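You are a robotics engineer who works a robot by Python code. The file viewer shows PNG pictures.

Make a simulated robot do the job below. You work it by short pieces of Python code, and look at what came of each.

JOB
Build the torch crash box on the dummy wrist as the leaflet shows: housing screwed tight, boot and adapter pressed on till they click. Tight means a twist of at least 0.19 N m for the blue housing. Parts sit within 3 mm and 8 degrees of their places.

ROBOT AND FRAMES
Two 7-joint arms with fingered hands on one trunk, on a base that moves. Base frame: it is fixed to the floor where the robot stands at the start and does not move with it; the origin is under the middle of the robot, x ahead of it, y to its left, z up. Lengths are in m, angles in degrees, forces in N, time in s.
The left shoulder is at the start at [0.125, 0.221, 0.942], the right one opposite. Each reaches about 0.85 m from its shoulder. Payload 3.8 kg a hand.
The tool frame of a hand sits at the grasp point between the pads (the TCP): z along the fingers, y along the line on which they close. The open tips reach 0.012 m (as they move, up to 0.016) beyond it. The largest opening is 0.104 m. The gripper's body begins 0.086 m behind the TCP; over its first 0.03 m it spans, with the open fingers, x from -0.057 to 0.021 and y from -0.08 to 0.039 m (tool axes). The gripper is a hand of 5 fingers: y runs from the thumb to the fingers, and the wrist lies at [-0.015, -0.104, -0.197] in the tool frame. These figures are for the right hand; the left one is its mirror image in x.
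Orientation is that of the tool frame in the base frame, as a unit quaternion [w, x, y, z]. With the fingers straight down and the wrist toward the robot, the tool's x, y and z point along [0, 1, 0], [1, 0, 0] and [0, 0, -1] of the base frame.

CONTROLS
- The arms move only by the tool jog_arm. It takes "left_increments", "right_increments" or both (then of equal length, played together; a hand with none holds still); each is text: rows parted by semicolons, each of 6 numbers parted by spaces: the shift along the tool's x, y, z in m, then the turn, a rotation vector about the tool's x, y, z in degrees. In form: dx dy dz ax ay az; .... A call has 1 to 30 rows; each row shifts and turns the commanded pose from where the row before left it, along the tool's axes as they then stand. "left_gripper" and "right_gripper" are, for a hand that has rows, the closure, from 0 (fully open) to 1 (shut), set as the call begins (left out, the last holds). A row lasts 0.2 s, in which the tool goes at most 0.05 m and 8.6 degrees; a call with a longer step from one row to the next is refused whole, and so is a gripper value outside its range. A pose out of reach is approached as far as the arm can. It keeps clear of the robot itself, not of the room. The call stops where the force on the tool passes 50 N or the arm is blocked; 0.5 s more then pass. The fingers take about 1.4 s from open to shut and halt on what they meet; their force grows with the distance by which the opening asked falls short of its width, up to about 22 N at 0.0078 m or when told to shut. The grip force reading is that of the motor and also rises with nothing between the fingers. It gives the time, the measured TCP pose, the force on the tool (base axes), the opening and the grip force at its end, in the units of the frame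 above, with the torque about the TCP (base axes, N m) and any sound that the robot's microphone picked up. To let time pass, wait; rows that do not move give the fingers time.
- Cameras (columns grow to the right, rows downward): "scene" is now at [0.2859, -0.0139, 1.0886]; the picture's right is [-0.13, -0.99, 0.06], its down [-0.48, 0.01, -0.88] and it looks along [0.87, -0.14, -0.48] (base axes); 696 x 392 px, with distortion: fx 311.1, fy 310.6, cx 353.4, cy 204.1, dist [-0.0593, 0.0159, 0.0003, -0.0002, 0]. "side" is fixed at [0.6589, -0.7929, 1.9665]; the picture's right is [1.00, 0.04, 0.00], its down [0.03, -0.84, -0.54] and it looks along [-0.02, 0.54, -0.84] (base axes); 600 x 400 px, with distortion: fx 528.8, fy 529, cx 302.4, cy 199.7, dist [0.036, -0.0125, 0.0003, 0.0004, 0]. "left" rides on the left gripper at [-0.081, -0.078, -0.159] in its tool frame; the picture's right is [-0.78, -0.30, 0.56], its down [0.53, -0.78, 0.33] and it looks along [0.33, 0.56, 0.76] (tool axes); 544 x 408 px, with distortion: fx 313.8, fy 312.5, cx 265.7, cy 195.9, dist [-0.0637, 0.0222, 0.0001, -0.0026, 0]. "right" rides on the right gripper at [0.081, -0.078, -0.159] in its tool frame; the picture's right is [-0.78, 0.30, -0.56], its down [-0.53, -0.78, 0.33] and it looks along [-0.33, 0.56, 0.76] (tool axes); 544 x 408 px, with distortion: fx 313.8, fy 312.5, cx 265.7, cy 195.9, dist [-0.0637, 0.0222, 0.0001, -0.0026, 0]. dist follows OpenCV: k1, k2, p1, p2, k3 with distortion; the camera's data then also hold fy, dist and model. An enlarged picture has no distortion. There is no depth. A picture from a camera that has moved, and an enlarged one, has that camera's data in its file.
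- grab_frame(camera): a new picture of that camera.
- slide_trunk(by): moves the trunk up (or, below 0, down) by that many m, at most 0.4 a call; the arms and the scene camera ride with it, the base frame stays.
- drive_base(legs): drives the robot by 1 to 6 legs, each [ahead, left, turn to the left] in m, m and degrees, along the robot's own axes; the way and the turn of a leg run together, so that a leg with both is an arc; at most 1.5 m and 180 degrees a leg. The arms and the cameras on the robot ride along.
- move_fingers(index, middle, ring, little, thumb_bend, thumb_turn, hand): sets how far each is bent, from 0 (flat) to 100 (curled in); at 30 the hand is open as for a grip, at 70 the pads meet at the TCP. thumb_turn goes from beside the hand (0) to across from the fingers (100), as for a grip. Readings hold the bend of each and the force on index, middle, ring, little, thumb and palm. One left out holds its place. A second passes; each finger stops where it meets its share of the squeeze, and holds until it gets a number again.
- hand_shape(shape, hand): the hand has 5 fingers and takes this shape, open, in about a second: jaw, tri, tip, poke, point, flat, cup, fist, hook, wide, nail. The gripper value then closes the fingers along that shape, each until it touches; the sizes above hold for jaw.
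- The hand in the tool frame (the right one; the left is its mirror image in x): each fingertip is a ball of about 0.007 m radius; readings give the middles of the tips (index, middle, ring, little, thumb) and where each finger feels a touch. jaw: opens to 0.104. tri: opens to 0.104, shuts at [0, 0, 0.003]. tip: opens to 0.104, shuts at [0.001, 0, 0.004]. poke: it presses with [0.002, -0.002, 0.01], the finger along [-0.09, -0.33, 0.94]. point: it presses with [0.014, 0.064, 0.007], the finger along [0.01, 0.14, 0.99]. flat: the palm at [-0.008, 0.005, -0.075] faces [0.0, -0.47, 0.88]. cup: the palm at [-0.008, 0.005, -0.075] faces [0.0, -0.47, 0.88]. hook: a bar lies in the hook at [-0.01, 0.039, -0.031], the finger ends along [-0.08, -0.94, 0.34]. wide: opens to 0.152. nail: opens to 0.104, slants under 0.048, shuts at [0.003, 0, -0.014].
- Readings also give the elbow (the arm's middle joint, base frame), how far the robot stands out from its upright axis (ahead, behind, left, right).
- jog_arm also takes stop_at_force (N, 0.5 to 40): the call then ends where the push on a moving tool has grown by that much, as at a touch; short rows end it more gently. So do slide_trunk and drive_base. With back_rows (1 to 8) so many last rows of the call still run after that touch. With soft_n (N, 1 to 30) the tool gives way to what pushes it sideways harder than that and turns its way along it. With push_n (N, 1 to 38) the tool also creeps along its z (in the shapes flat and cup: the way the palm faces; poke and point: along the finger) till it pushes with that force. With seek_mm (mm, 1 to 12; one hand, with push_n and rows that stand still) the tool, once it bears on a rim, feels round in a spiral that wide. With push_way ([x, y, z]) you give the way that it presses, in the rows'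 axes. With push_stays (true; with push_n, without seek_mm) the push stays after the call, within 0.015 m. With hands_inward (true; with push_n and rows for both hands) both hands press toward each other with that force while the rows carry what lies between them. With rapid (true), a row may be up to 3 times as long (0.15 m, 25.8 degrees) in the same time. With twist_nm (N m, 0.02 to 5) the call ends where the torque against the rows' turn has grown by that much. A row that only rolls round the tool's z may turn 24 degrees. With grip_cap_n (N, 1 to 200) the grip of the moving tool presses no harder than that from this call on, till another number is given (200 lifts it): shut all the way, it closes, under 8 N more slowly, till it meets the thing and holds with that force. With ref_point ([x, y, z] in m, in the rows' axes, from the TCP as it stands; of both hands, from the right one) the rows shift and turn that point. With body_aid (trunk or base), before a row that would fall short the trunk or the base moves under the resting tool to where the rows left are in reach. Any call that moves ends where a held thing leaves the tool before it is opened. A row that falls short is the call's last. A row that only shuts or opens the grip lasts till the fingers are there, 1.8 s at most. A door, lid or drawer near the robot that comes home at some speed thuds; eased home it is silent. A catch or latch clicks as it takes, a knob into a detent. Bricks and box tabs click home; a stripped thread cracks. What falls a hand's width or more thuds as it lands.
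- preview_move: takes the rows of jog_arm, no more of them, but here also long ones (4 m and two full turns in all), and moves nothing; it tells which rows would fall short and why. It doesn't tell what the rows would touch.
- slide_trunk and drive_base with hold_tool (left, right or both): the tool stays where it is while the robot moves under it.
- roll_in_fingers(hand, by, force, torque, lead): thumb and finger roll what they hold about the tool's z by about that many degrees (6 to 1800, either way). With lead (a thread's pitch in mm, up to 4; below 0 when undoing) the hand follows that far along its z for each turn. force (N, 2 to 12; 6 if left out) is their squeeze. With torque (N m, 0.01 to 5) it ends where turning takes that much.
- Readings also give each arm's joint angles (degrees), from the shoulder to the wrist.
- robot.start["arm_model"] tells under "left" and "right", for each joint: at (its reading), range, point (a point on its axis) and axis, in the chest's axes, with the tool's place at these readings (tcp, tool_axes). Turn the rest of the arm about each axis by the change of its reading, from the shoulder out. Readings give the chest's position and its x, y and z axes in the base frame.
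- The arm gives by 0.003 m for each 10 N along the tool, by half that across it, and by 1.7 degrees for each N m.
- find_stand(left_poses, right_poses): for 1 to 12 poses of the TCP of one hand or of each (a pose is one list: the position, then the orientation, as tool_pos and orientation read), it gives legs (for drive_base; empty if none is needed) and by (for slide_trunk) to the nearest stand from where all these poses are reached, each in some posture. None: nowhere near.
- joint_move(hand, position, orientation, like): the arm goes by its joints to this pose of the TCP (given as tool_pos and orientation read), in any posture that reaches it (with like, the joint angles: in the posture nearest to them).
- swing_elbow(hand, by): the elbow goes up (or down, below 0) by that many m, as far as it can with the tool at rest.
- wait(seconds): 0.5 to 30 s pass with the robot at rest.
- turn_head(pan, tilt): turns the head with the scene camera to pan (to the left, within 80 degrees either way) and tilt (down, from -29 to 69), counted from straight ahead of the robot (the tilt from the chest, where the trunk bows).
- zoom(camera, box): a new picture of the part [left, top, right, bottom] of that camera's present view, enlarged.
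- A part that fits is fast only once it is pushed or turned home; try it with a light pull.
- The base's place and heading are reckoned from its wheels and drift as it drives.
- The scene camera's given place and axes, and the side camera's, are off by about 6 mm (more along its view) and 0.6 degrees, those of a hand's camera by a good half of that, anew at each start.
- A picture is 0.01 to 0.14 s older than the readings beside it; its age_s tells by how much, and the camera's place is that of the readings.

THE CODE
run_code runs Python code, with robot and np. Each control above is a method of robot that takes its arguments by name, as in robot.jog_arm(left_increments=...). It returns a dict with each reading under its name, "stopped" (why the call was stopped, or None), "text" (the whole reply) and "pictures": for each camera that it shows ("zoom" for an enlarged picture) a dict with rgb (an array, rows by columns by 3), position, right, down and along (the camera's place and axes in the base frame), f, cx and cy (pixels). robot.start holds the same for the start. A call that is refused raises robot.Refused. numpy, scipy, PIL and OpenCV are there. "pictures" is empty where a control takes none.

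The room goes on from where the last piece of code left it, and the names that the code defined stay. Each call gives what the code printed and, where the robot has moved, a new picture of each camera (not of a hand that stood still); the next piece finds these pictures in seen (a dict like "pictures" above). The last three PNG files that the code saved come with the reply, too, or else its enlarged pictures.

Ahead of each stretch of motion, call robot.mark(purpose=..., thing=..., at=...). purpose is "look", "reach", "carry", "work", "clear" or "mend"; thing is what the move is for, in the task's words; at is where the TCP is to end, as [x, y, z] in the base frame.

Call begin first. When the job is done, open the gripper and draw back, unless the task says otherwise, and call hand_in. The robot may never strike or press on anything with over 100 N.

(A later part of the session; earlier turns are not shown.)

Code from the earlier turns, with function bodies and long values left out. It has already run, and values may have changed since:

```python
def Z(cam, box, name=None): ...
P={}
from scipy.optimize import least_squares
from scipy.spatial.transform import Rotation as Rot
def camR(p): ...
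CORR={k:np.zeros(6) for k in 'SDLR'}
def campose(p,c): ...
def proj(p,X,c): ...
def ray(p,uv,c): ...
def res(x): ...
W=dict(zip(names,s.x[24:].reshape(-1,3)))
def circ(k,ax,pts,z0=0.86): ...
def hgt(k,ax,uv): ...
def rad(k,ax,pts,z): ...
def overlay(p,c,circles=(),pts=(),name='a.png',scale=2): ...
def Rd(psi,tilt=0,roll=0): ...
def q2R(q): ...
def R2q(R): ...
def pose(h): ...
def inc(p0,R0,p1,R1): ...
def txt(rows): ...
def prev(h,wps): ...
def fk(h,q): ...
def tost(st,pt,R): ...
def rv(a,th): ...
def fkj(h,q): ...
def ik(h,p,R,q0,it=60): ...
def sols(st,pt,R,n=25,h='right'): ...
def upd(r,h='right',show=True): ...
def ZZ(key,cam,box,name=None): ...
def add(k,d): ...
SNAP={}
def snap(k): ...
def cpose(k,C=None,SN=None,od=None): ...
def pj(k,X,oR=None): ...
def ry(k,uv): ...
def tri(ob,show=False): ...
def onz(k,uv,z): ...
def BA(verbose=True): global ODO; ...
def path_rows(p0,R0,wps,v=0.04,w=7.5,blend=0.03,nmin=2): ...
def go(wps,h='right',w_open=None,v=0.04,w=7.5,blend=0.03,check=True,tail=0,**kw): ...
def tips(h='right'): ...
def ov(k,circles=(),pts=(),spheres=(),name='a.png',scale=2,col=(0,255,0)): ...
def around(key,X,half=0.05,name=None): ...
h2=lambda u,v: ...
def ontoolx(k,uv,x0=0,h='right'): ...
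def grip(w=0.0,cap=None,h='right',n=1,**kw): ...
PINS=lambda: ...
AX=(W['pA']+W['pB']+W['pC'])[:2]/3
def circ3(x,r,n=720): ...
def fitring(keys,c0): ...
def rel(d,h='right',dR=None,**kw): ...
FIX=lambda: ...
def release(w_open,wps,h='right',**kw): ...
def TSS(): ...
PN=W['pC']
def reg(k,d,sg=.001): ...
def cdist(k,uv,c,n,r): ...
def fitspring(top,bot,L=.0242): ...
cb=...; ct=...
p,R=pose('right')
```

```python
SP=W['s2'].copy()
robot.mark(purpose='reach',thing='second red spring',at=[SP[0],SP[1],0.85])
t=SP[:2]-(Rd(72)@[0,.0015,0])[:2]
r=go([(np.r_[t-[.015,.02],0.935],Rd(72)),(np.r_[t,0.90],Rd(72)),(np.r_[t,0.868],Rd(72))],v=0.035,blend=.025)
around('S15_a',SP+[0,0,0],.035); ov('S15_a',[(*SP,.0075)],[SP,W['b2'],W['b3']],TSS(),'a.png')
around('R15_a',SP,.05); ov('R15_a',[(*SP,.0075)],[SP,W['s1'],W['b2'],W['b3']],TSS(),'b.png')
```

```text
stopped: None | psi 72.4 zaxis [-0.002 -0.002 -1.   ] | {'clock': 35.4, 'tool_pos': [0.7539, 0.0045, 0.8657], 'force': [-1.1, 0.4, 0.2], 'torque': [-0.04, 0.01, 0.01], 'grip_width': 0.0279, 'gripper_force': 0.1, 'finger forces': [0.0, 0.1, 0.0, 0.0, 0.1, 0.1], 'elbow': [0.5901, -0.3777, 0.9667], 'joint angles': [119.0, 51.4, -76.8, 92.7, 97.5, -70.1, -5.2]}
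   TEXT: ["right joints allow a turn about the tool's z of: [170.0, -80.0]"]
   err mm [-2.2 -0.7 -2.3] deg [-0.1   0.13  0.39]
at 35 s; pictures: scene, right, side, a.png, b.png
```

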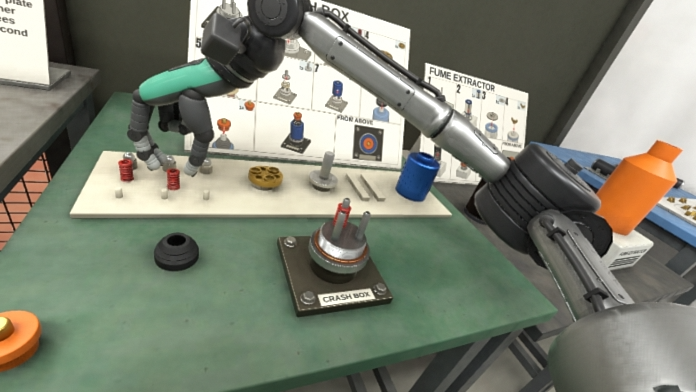

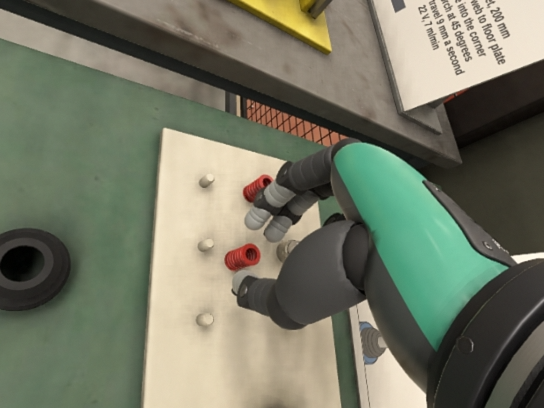

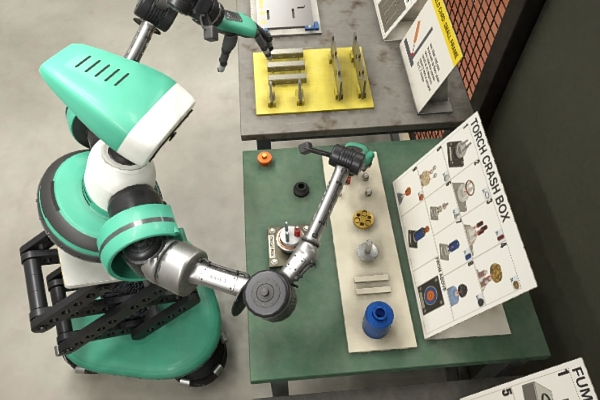

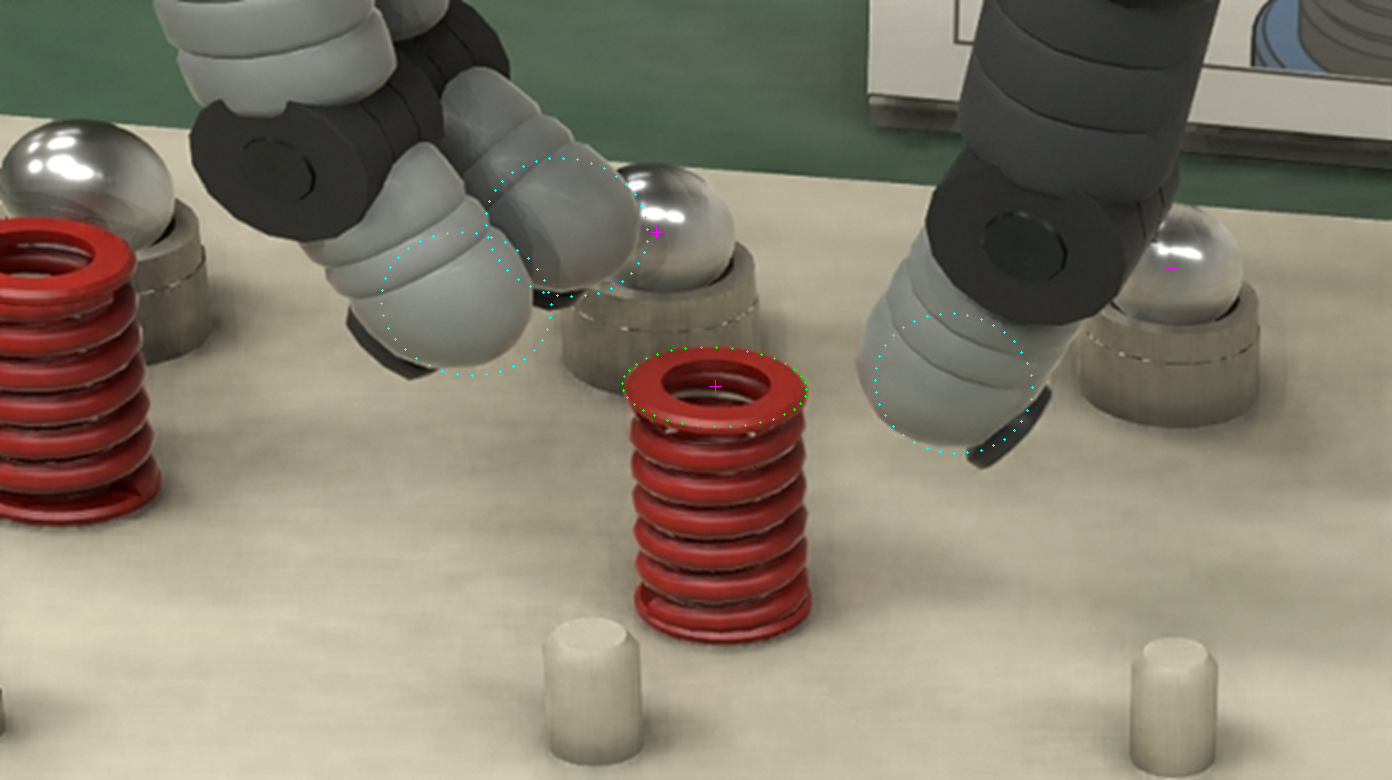

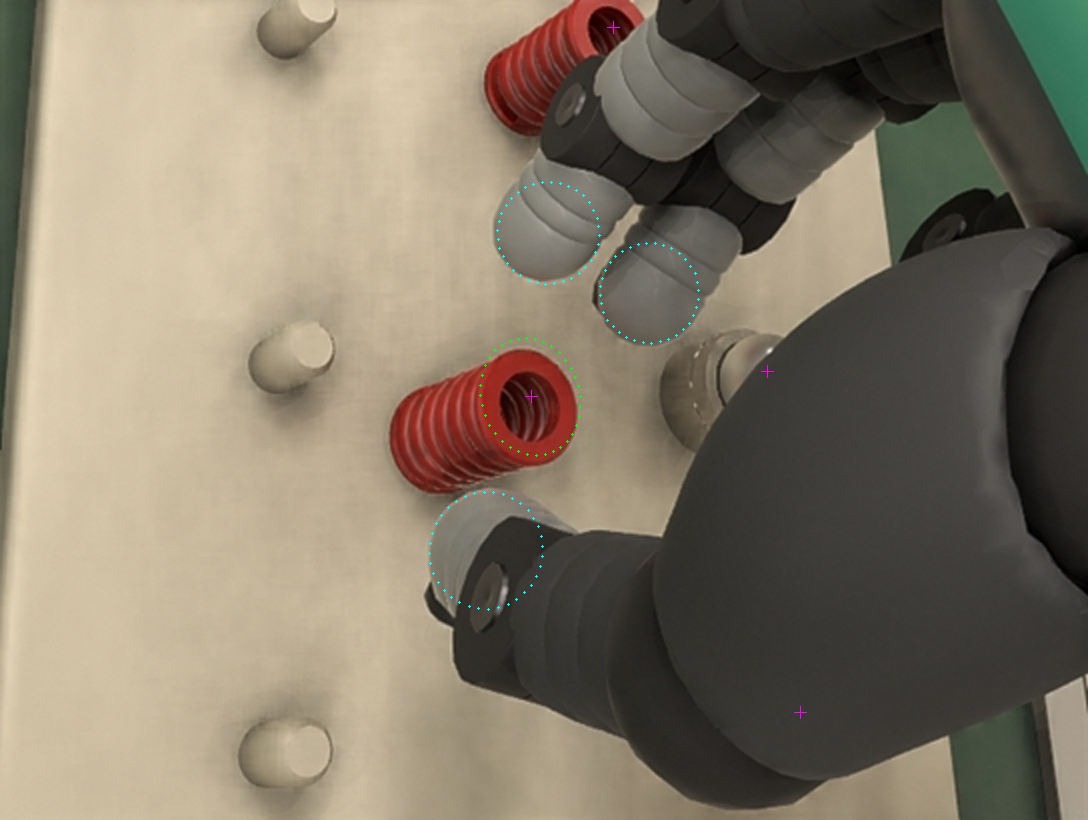

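```python
MP=np.array([0.081,-0.079,-0.1585]); MR=camR({'right':[-0.7757,0.297,-0.5568],'down':[-0.5357,-0.7764,0.332],'along':[-0.3337,0.556,0.7613]})
def toolray(k,uv):
    p=P[k]; c=CORR['R']; o=MP+MR@c[:3]; R=MR@Rot.from_rotvec(c[3:]).as_matrix()
    d=R@np.array([(uv[0]-p['cx'])/p['f'],(uv[1]-p['cy'])/p['f'],1]); return o,d
def intool(k,uv,zt):
    o,d=toolray(k,uv); return o+d*(zt-o[2])/d[2]
def tcp_est(k):
    p,R=pose('right'); return (p+np.array(P[k]['position'])-R@MP)/2
SPT=intool('R12_a',h2(698,376),-.003); print(SPT,intool('R13_a',h2(650,386),-.003),intool('R11_a',h2(497,426),-.003),intool('R10_a',h2(513,408),-.003))
p,R=pose('right'); pe=tcp_est('R15_a'); print(p,pe)
Xt=intool('R15_a',h2(529,407),pe[2]-SP[2]); print(Xt)
d=R@(Xt-SPT); print(d)
r=rel([[d[0],d[1],-.005],d],v=0.008,blend=.003,stop_at_force=3)
r=grip(0.0,cap=4)
around('S16_a',SP,.03); ov('S16_a',[(*SP,.0075)],[SP],TSS(),'a.png')
around('R16_a',SP,.035); ov('R16_a',[(*SP,.0075)],[SP],TSS(),'b.png')
```

```text
[ 0.00182469  0.00161106 -0.003     ] [ 0.00108805  0.00183449 -0.003     ] [ 0.0010045   0.00189986 -0.003     ] [ 0.00013935  0.00239536 -0.003     ]
[0.7539 0.0045 0.8657] [0.75411921 0.00486756 0.86619247]
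[-0.0022004   0.00064777  0.01331049]
[ 0.00350797 -0.00216286 -0.01631495]
stopped: None | psi 72.4 zaxis [-0.002 -0.002 -1.   ] | {'clock': 36.6, 'tool_pos': [0.7571, 0.0028, 0.8496], 'force': [0.4, 0.7, -0.4], 'torque': [0.04, -0.01, -0.02], 'grip_width': 0.0279, 'gripper_force': 0.1, 'finger forces': [0.1, 0.1, 0.1, 0.0, 0.0, 0.0], 'elbow': [0.589, -0.3791, 0.9629], 'joint angles': [119.5, 52.2, -79.8, 93.1, 98.0, -67.5, -6.0]}
   TEXT: ["right joints allow a turn about the tool's z of: [170.0, -80.0]"]
   err mm [-0.3  0.5  0.2] deg [0. 0. 0.]
stopped: None | psi 72.4 zaxis [-0.004 -0.001 -1.   ] | {'clock': 38.1, 'tool_pos': [0.7573, 0.003, 0.85], 'force': [-0.2, -0.4, 1.1], 'torque': [0.02, -0.01, 0.0], 'grip_width': 0.0071, 'gripper_force': 3.2, 'finger forces': [2.2, 1.0, 0.1, 0.0, 3.1, 0.0], 'elbow': [0.589, -0.3791, 0.9629], 'joint angles': [119.5, 52.2, -79.7, 93.0, 98.0, -67.5, -6.0]}
   TEXT: ["right joints allow a turn about the tool's z of: [170.0, -80.0]"]
at 38 s; pictures: scene, right, side, a.png, b.png
```

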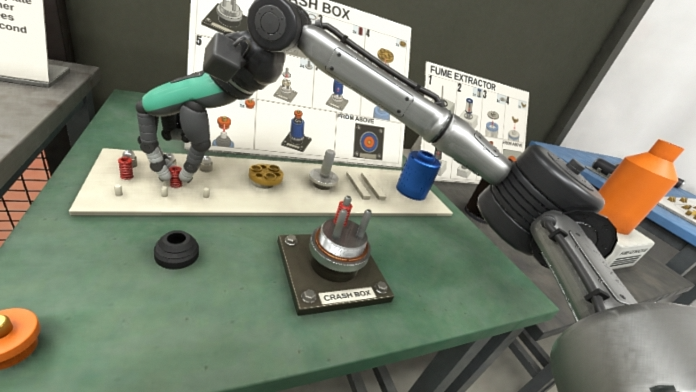

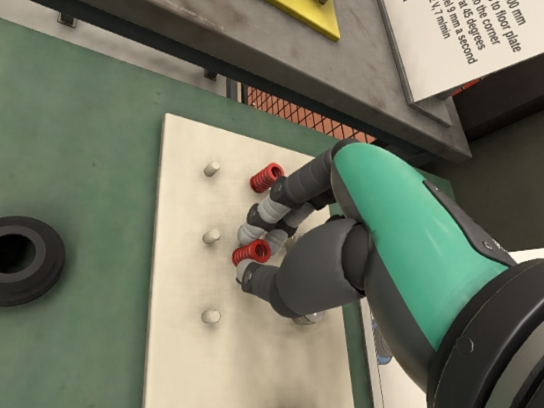

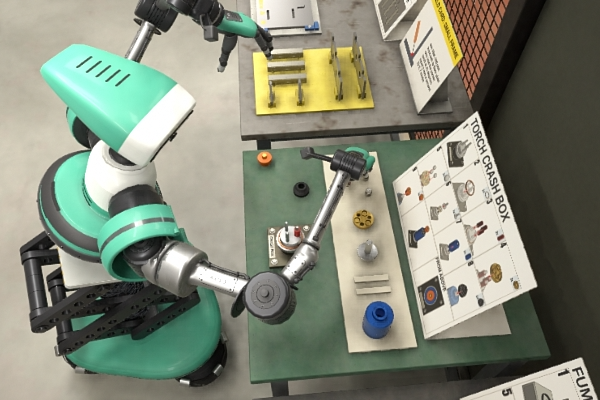

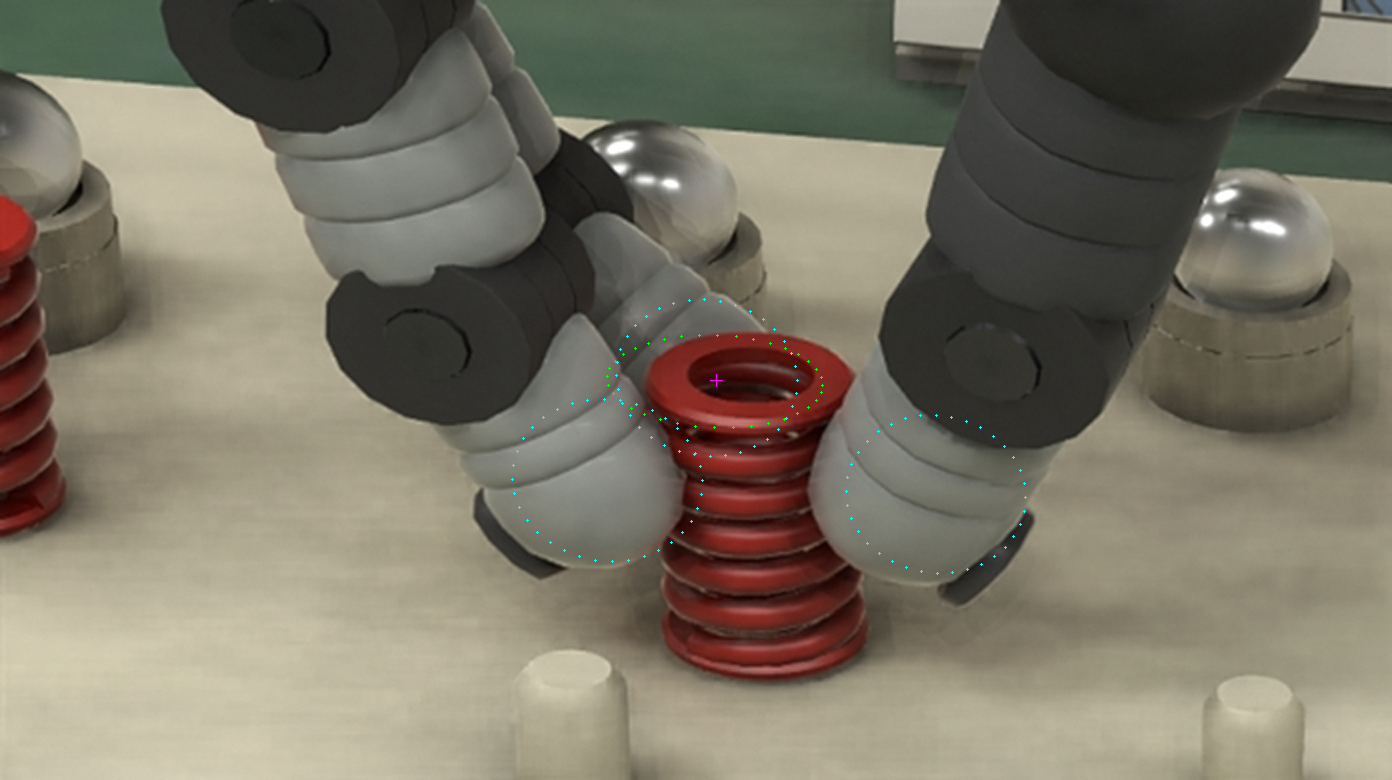

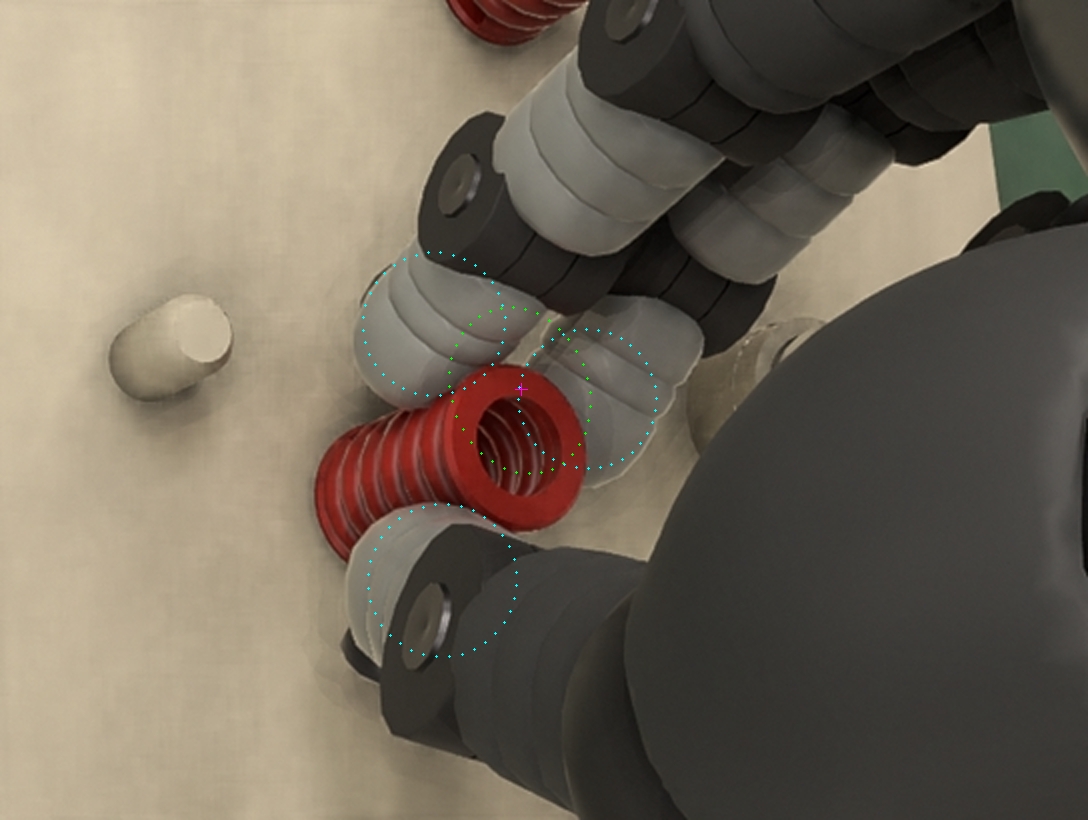

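```python
p,R=pose('right'); PN=W['pB']
SPT=intool('R16_a',h2(518,446),-.003); print(SPT)
robot.mark(purpose='carry',thing='second red spring onto its pin',at=[PN[0],PN[1],0.922])
t=PN[:2]-(Rd(72)@SPT)[:2]
r=go([(p+[0,0,0.06],R),(np.array([.68,-.10,.962]),Rd(72)),(np.r_[t,0.965],Rd(72)),(np.r_[t,0.9435],Rd(72))],v=0.033,blend=.025)
p,R=pose('right'); cs=p+R@SPT; cb=p+R@(SPT+[0,0,.0245])
around('S17_a',PN+[0,0,.008],.035); ov('S17_a',[(*cs,.0075),(*cb,.0075)],PINS(),[],'a.png')
around('R17_a',PN+[0,0.005,.005],.04); ov('R17_a',[(*cs,.0075),(*cb,.0075)],PINS()+[W['NL'],W['FL'],W['NR']],[],'b.png')
```

```text
[ 0.00016151 -0.00150298 -0.003     ]
stopped: None | psi 71.9 zaxis [-0.002  0.    -1.   ] | {'clock': 40.9, 'tool_pos': [0.6112, -0.1978, 0.9425], 'force': [-0.1, -0.3, 0.3], 'torque': [-0.03, 0.0, 0.0], 'grip_width': 0.0069, 'gripper_force': 3.8, 'finger forces': [3.7, 1.6, 0.0, 0.0, 3.9, 0.0], 'elbow': [0.4463, -0.5342, 0.957], 'joint angles': [125.5, 93.0, -62.9, 124.5, 119.2, -84.8, -7.4]}
   TEXT: ["right joints allow a turn about the tool's z of: [80.0, -80.0]"]
   err mm [-0.3  2.1 -1. ] deg [ 0.02  0.11 -0.06]
at 41 s; pictures: scene, right, side, a.png, b.png
```

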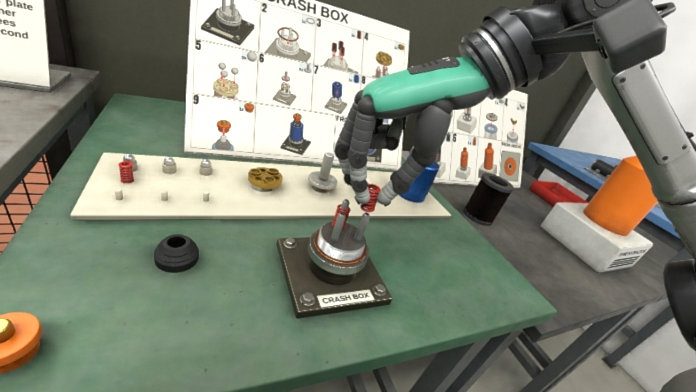

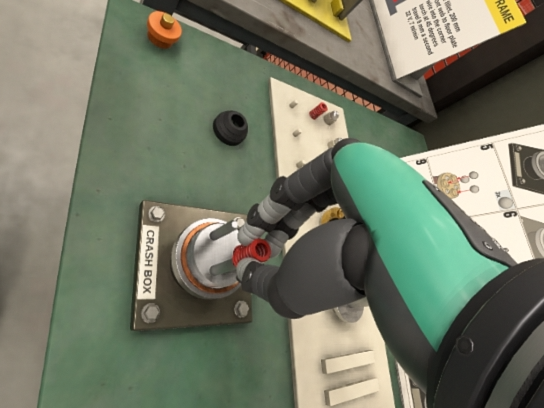

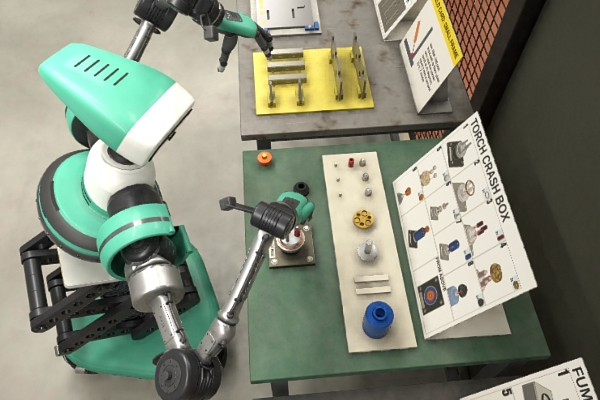

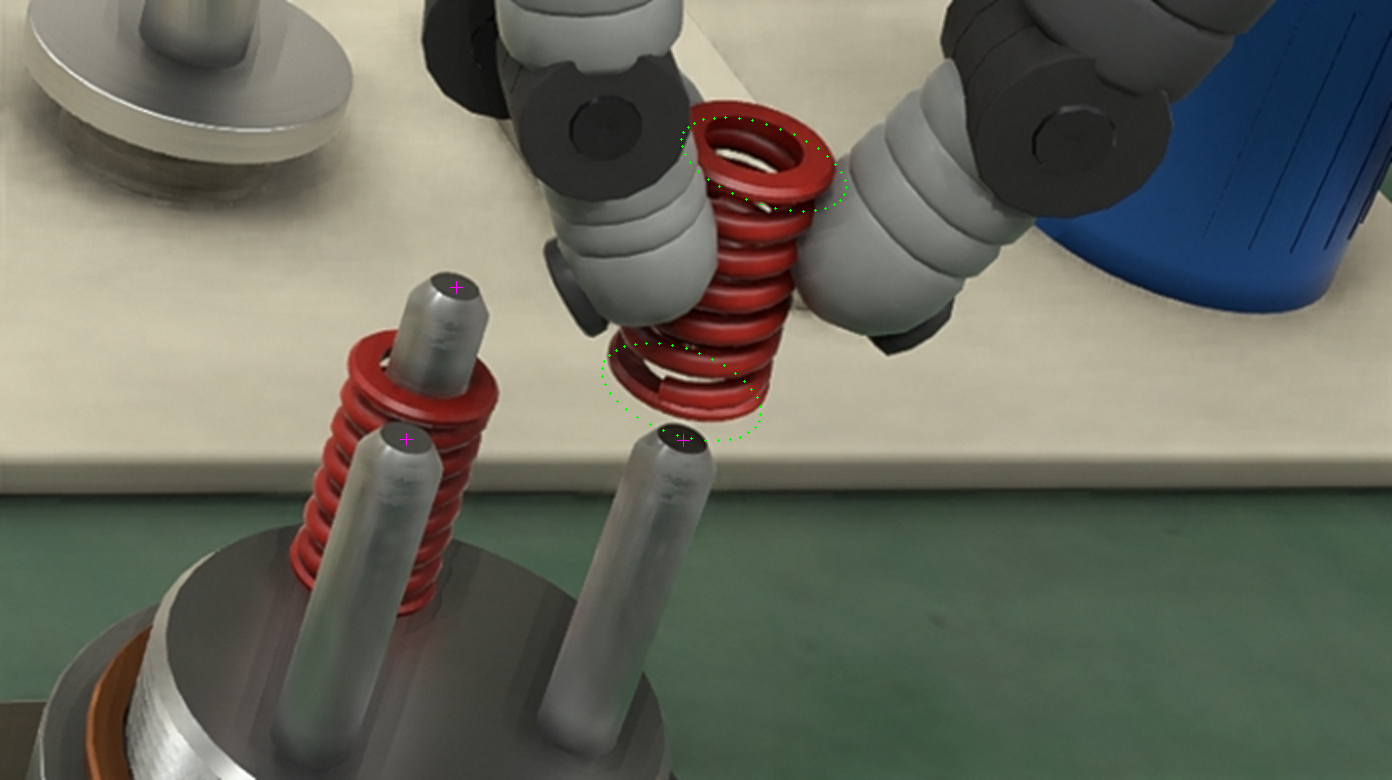

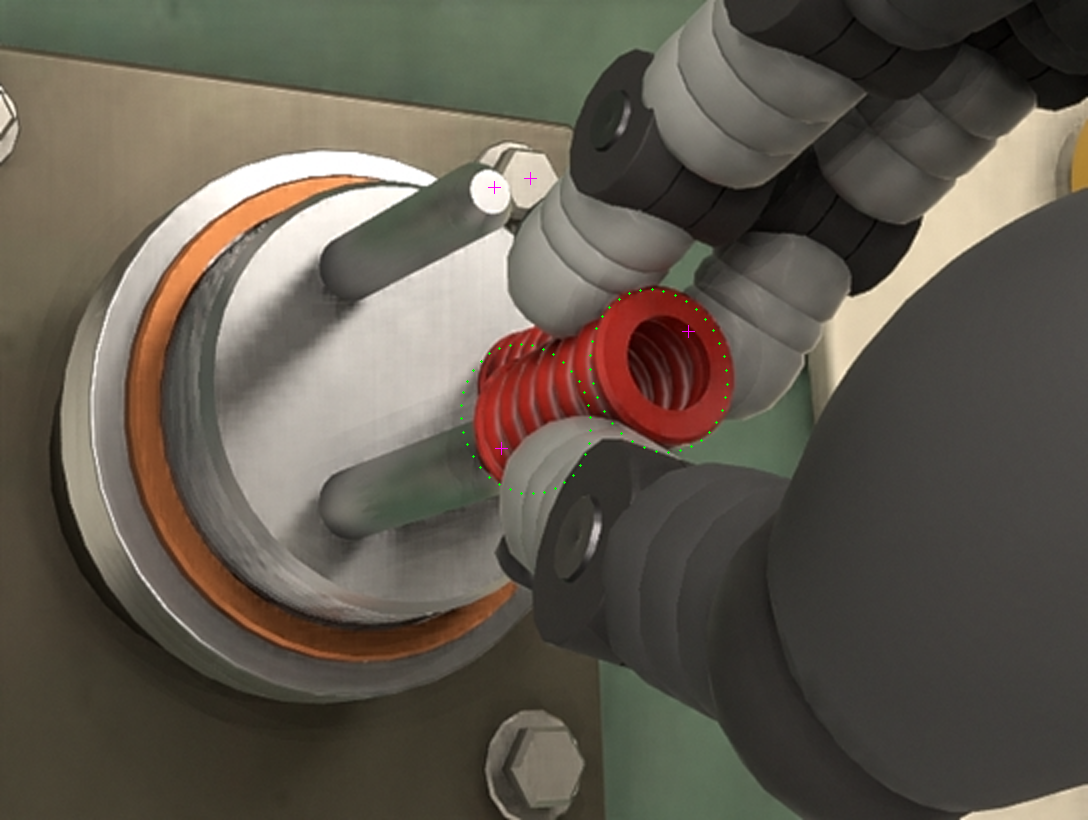

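```python
reg('S17_a',{'pC':h2(455,286),'pA':h2(406,439),'pB':h2(682,438)},.0004)
reg('R17_a',{'pA':h2(490,190),'NR':h2(0,0)} if 0 else {'pA':h2(490,190),'FL':h2(526,180),'FR':h2(547,768)})
ct,cb,n=fitspring({'S17_a':h2(757,146),'R17_a':h2(668,363)},{'S17_a':[h2(609,348),h2(645,402),h2(715,420),h2(766,398)],'R17_a':[h2(476,420),h2(485,383),h2(498,478)]})
print('to pin mm',np.round((PN-cb)*1000,1),np.round((PN-ct)*1000,1))
```

```text
reg S17_a [ 0.1  0.1 -0. ] [ 0.2  0.2 -0.3 -0.5  0.1  0.5]
reg R17_a [ 0.4 -0.3  0.8] [-0.6  0.4  0.3 -0.   0.6 -0.5]
[ 0.6111 -0.1983  0.9468] {'S17_a': [-0.2, -0.3], 'R17_a': [-0.3, 0.2]}
top [ 0.6111 -0.1983  0.9468] bottom [ 0.612  -0.1999  0.9218] lean deg [-2.1  3.5] [-0.22  0.38  0.28  0.08 -0.23 -0.12 -0.24]
to pin mm [-1.2 -1.4 -6.5] [ -0.2  -2.9 -31.4]
at 41 s; pictures: none, as the robot has not moved
```

```python
r=rel([[-.0009,-.0014,-.003],[-.0009,-.0015,-.010],[-.0006,-.0022,-.021]],v=0.005,blend=.002,stop_at_force=2.5)
around('S18_a',PN+[0,0,.0],.035); ov('S18_a',[],PINS(),[],'a.png')
around('R18_a',PN+[0,0.005,.0],.04); ov('R18_a',[],PINS(),[],'b.png')
```

```text
stopped: None | psi 71.9 zaxis [-0.002  0.    -1.   ] | {'clock': 42.5, 'tool_pos': [0.6111, -0.1992, 0.9207], 'force': [-0.4, -0.1, 0.2], 'torque': [-0.01, -0.03, 0.02], 'grip_width': 0.0053, 'gripper_force': 4.0, 'finger forces': [3.3, 2.0, 0.1, 0.1, 3.9, 0.1], 'elbow': [0.4356, -0.5408, 0.9535], 'joint angles': [123.9, 95.8, -64.0, 127.0, 118.9, -82.0, -9.0]}
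   TEXT: ["right joints allow a turn about the tool's z of: [80.0, -90.0]"]
   err mm [ 0.5  0.8 -0.8] deg [0. 0. 0.]
at 42 s; pictures: scene, right, side, a.png, b.png
```

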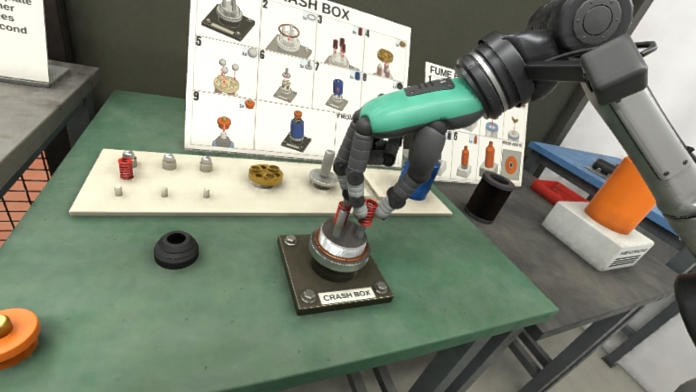

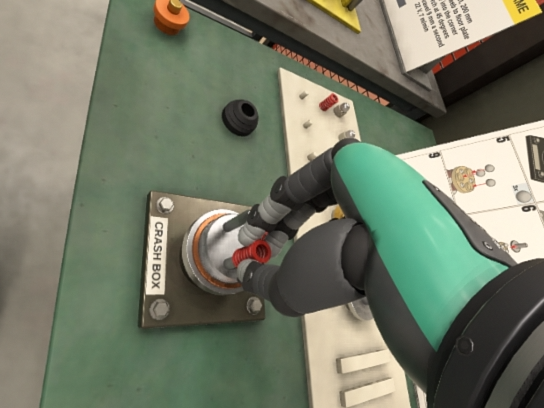

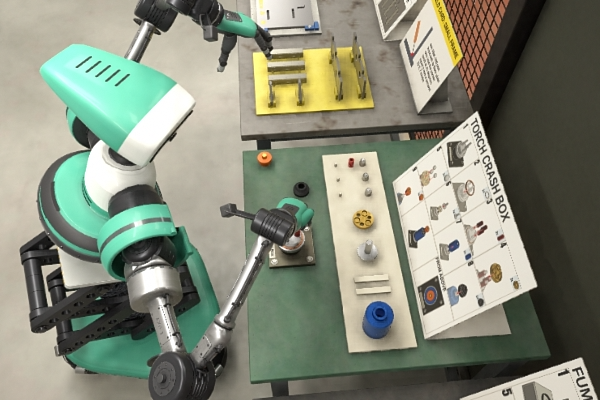

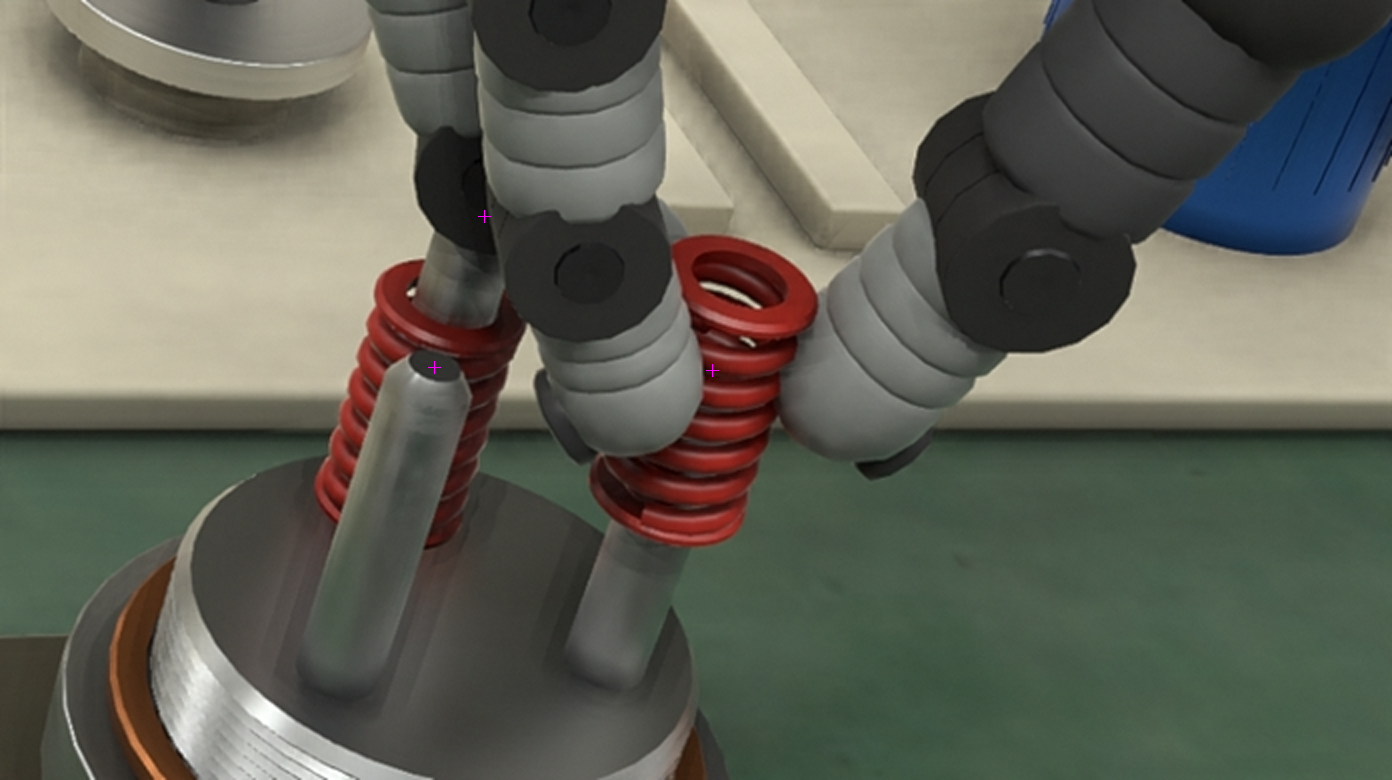

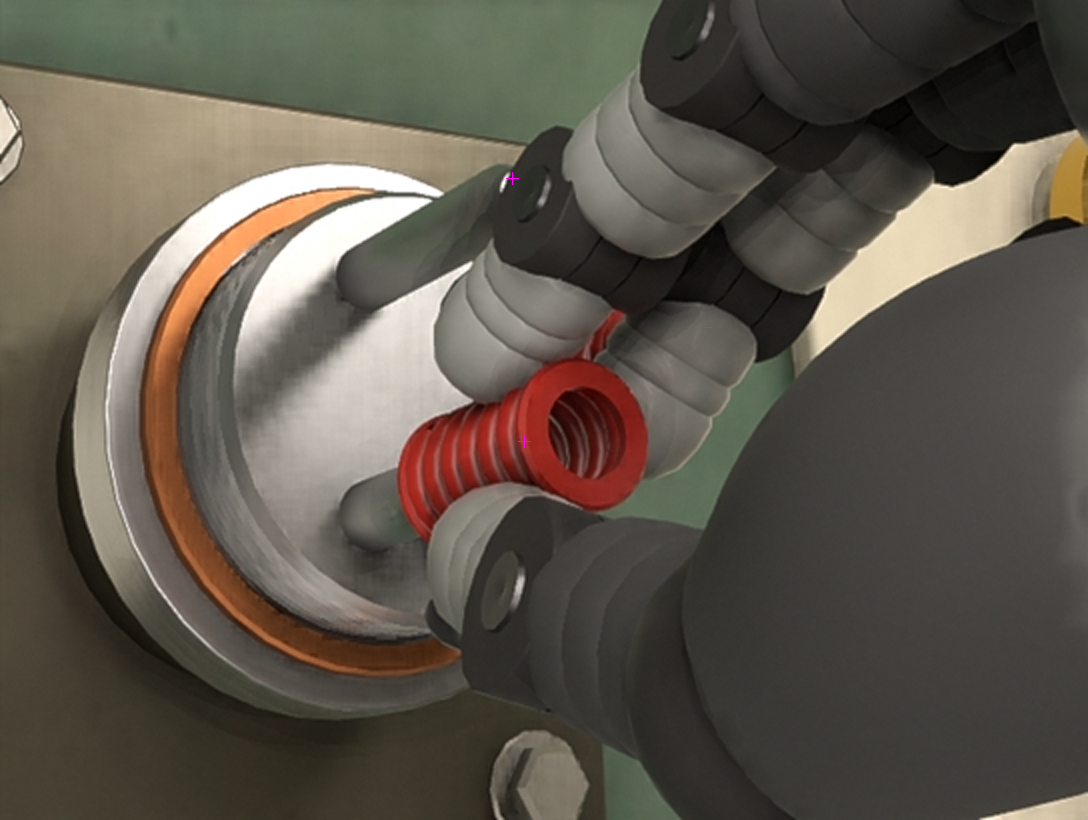

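```python
p,R=pose('right')
robot.mark(purpose='clear',thing='second red spring',at=[p[0],p[1],0.945])
r=release(0.0155,[(np.r_[p[:2],0.944],R)],v=0.03)
around('S19_a',[*AX,.895],.04); ov('S19_a',[(*PN[:2],.905,.0075)],PINS(),[],'c.png')
SP=W['s1'].copy()
robot.mark(purpose='reach',thing='third red spring',at=[SP[0],SP[1],0.85])
t=SP[:2]-(Rd(85)@[0,.0008,0])[:2]
r=go([(np.r_[t-[.015,.025],0.94],Rd(85)),(np.r_[t,0.90],Rd(85)),(np.r_[t,0.868],Rd(85))],v=0.035,blend=.025,w_open=0.026)
around('S20_a',SP+[0,0,0],.035); ov('S20_a',[(*SP,.0075)],[SP,W['b1'],W['b2']],TSS(),'a.png')
around('R20_a',SP,.05); ov('R20_a',[(*SP,.0075)],[SP,W['b1'],W['b2'],W['b3']],TSS(),'b.png')
```

```text
stopped: None | psi 71.9 zaxis [-0.002  0.    -1.   ] | {'clock': 44.4, 'tool_pos': [0.6123, -0.2003, 0.9448], 'force': [0.2, -0.8, -0.4], 'torque': [0.0, -0.04, 0.01], 'grip_width': 0.0135, 'gripper_force': 0.0, 'finger forces': [0.0, 0.0, 0.1, 0.0, 0.1, 0.1], 'elbow': [0.448, -0.5347, 0.9549], 'joint angles': [125.1, 92.7, -61.3, 124.0, 119.7, -85.6, -7.3]}
   TEXT: ["right joints allow a turn about the tool's z of: [80.0, -80.0]"]
stopped: None | psi 84.8 zaxis [ 0.004 -0.004 -1.   ] | {'clock': 47.4, 'tool_pos': [0.7673, 0.0615, 0.8684], 'force': [-0.5, 0.0, -0.2], 'torque': [-0.01, 0.0, -0.02], 'grip_width': 0.0226, 'gripper_force': 0.0, 'finger forces': [0.0, 0.0, 0.1, 0.0, 0.0, 0.1], 'elbow': [0.6055, -0.312, 0.9726], 'joint angles': [118.4, 37.9, -76.3, 75.7, 102.8, -72.5, -21.8]}
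   TEXT: ["right joints allow a turn about the tool's z of: [160.0, -50.0]"]
   err mm [ 1.1 -1.2  0.4] deg [-0.24 -0.22 -0.16]
at 47 s; pictures: scene, right, side, c.png, a.png, b.png
```

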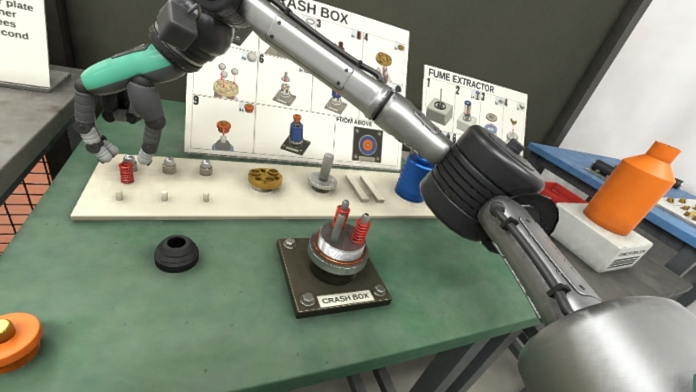

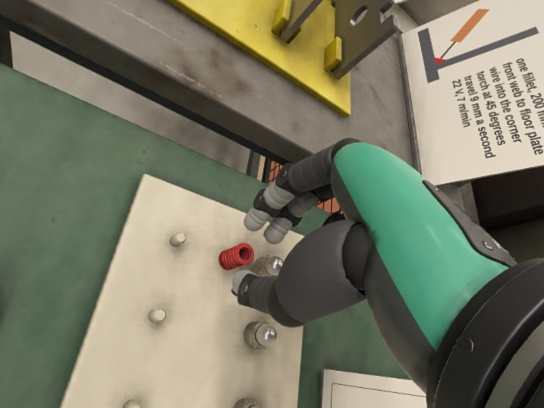

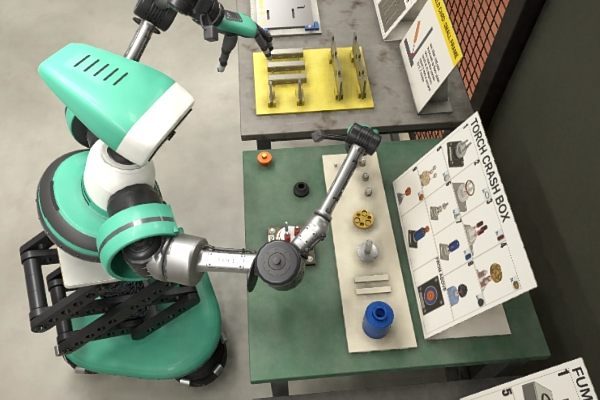

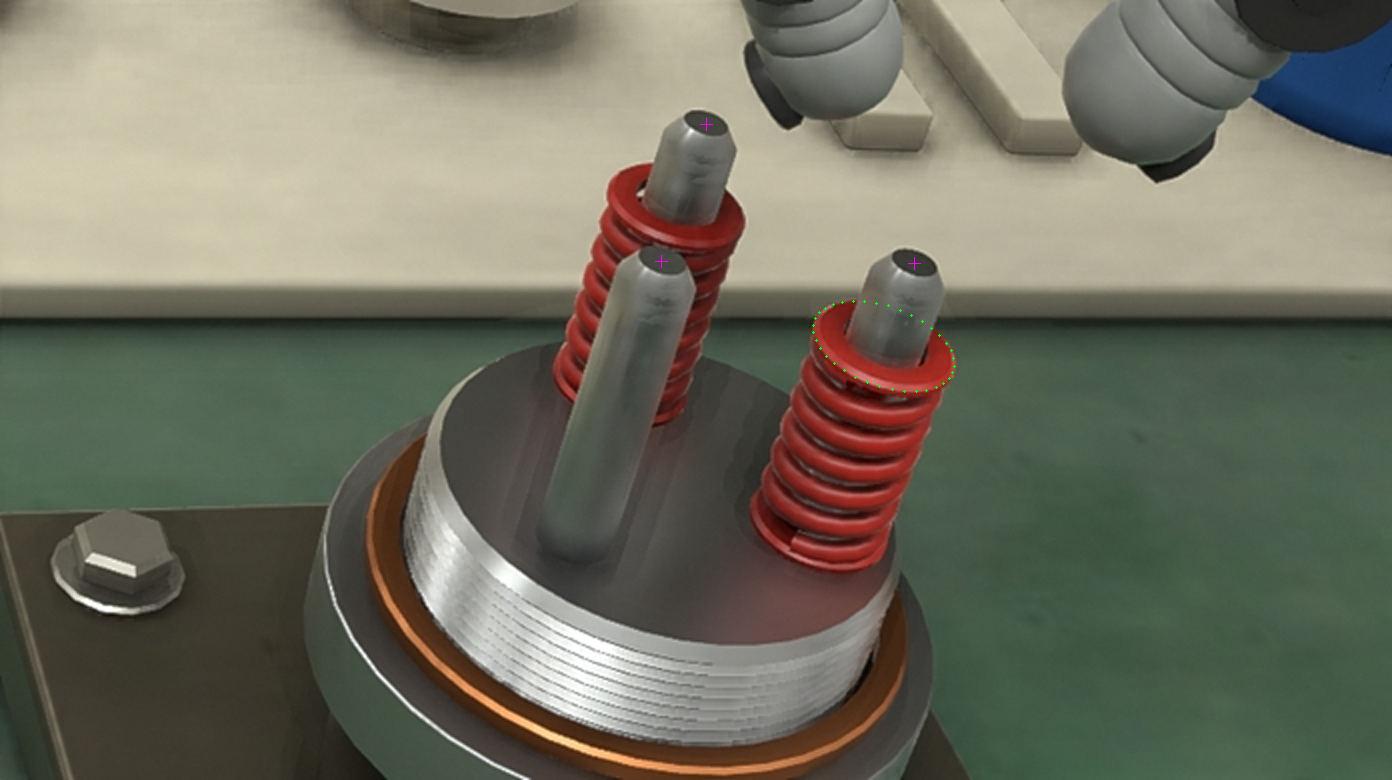

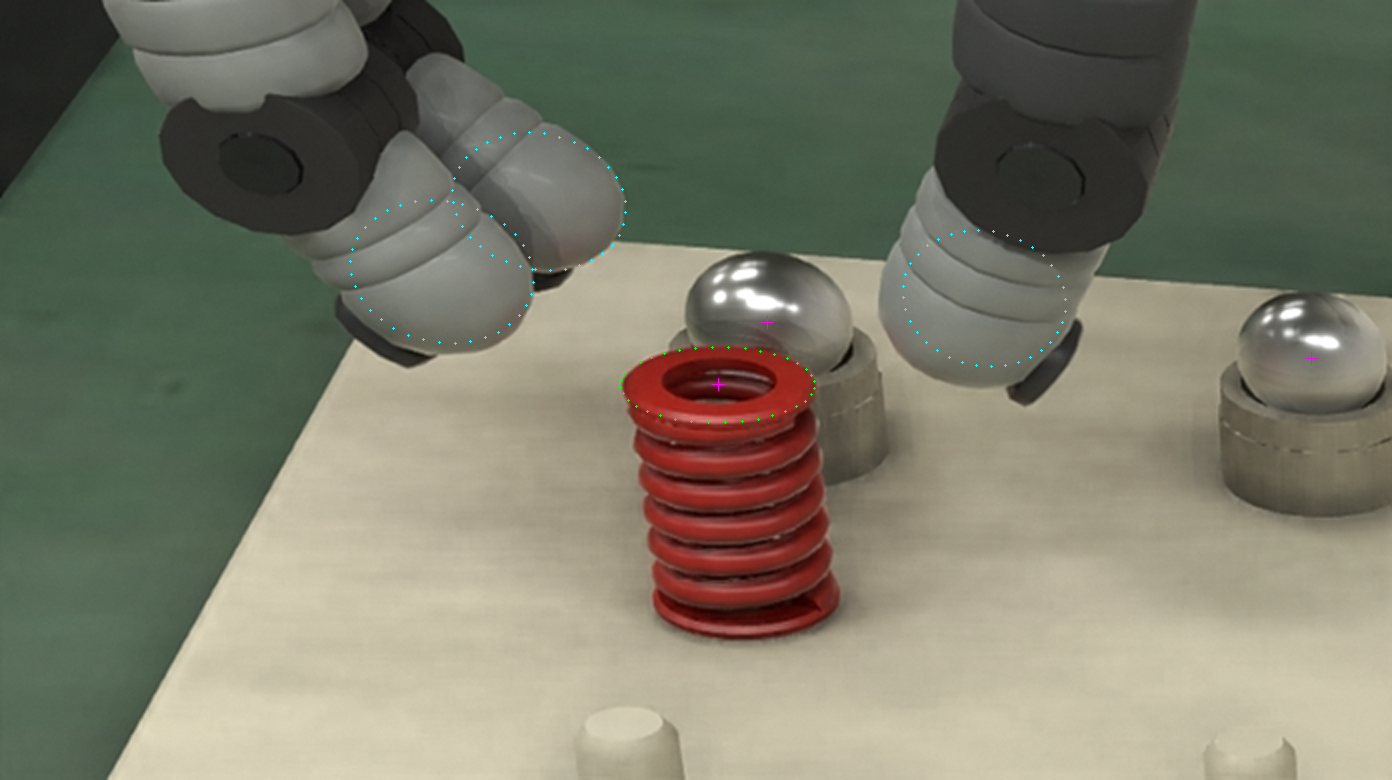

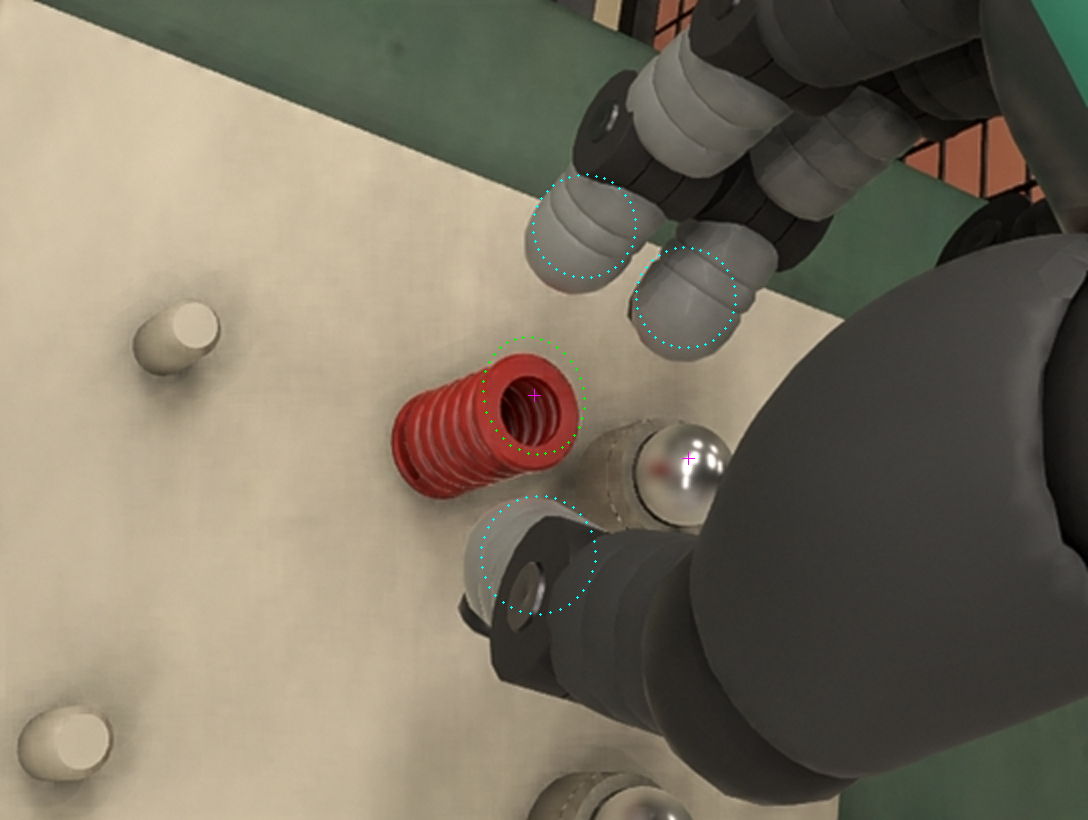

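```python
p,R=pose('right'); pe=tcp_est('R20_a')
Xt=intool('R20_a',h2(528,412),pe[2]-SP[2]); print(pe,Xt)
d=R@(Xt-[.0005,.0004,-.003]); print(d)
r=rel([[d[0],d[1],-.005],d],v=0.008,blend=.003,stop_at_force=3)
assert r['stopped'] is None
r=grip(0.0,cap=4)
def redtop(k,zt=-.003):
    # dark-edged hole of the spring's top ring, seen by the hand camera
    return None
around('S21_a',SP,.03); ov('S21_a',[(*SP,.0075)],[SP],TSS(),'a.png')
around('R21_a',SP,.035); ov('R21_a',[(*SP,.0075)],[SP],TSS(),'b.png')
```

```text
[0.7676397  0.06131787 0.86846966] [ 0.00159116 -0.00039047  0.01560462]
[-0.00108682 -0.00076686 -0.01860586]
stopped: None | psi 84.8 zaxis [ 0.004 -0.002 -1.   ] | {'clock': 48.8, 'tool_pos': [0.7656, 0.0609, 0.8496], 'force': [-0.4, 0.3, 0.9], 'torque': [0.0, -0.01, 0.02], 'grip_width': 0.0226, 'gripper_force': 0.1, 'finger forces': [0.0, 0.0, 0.1, 0.0, 0.1, 0.0], 'elbow': [0.6031, -0.3177, 0.9648], 'joint angles': [118.7, 39.3, -78.9, 78.0, 103.6, -69.8, -21.5]}
   TEXT: ["right joints allow a turn about the tool's z of: [160.0, -60.0]"]
   err mm [-0.6  0.2 -0.2] deg [ 0.11 -0.01  0.  ]
stopped: None | psi 84.8 zaxis [ 0.004 -0.004 -1.   ] | {'clock': 49.9, 'tool_pos': [0.766, 0.0609, 0.8491], 'force': [-0.6, -0.1, 0.7], 'torque': [0.0, 0.01, -0.03], 'grip_width': 0.0056, 'gripper_force': 3.7, 'finger forces': [2.4, 2.5, 0.1, 0.0, 4.3, 0.1], 'elbow': [0.6031, -0.3177, 0.9648], 'joint angles': [118.7, 39.3, -78.9, 77.9, 103.6, -69.8, -21.5]}
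   TEXT: ["right joints allow a turn about the tool's z of: [160.0, -60.0]"]
at 50 s; pictures: scene, right, side, a.png, b.png
```

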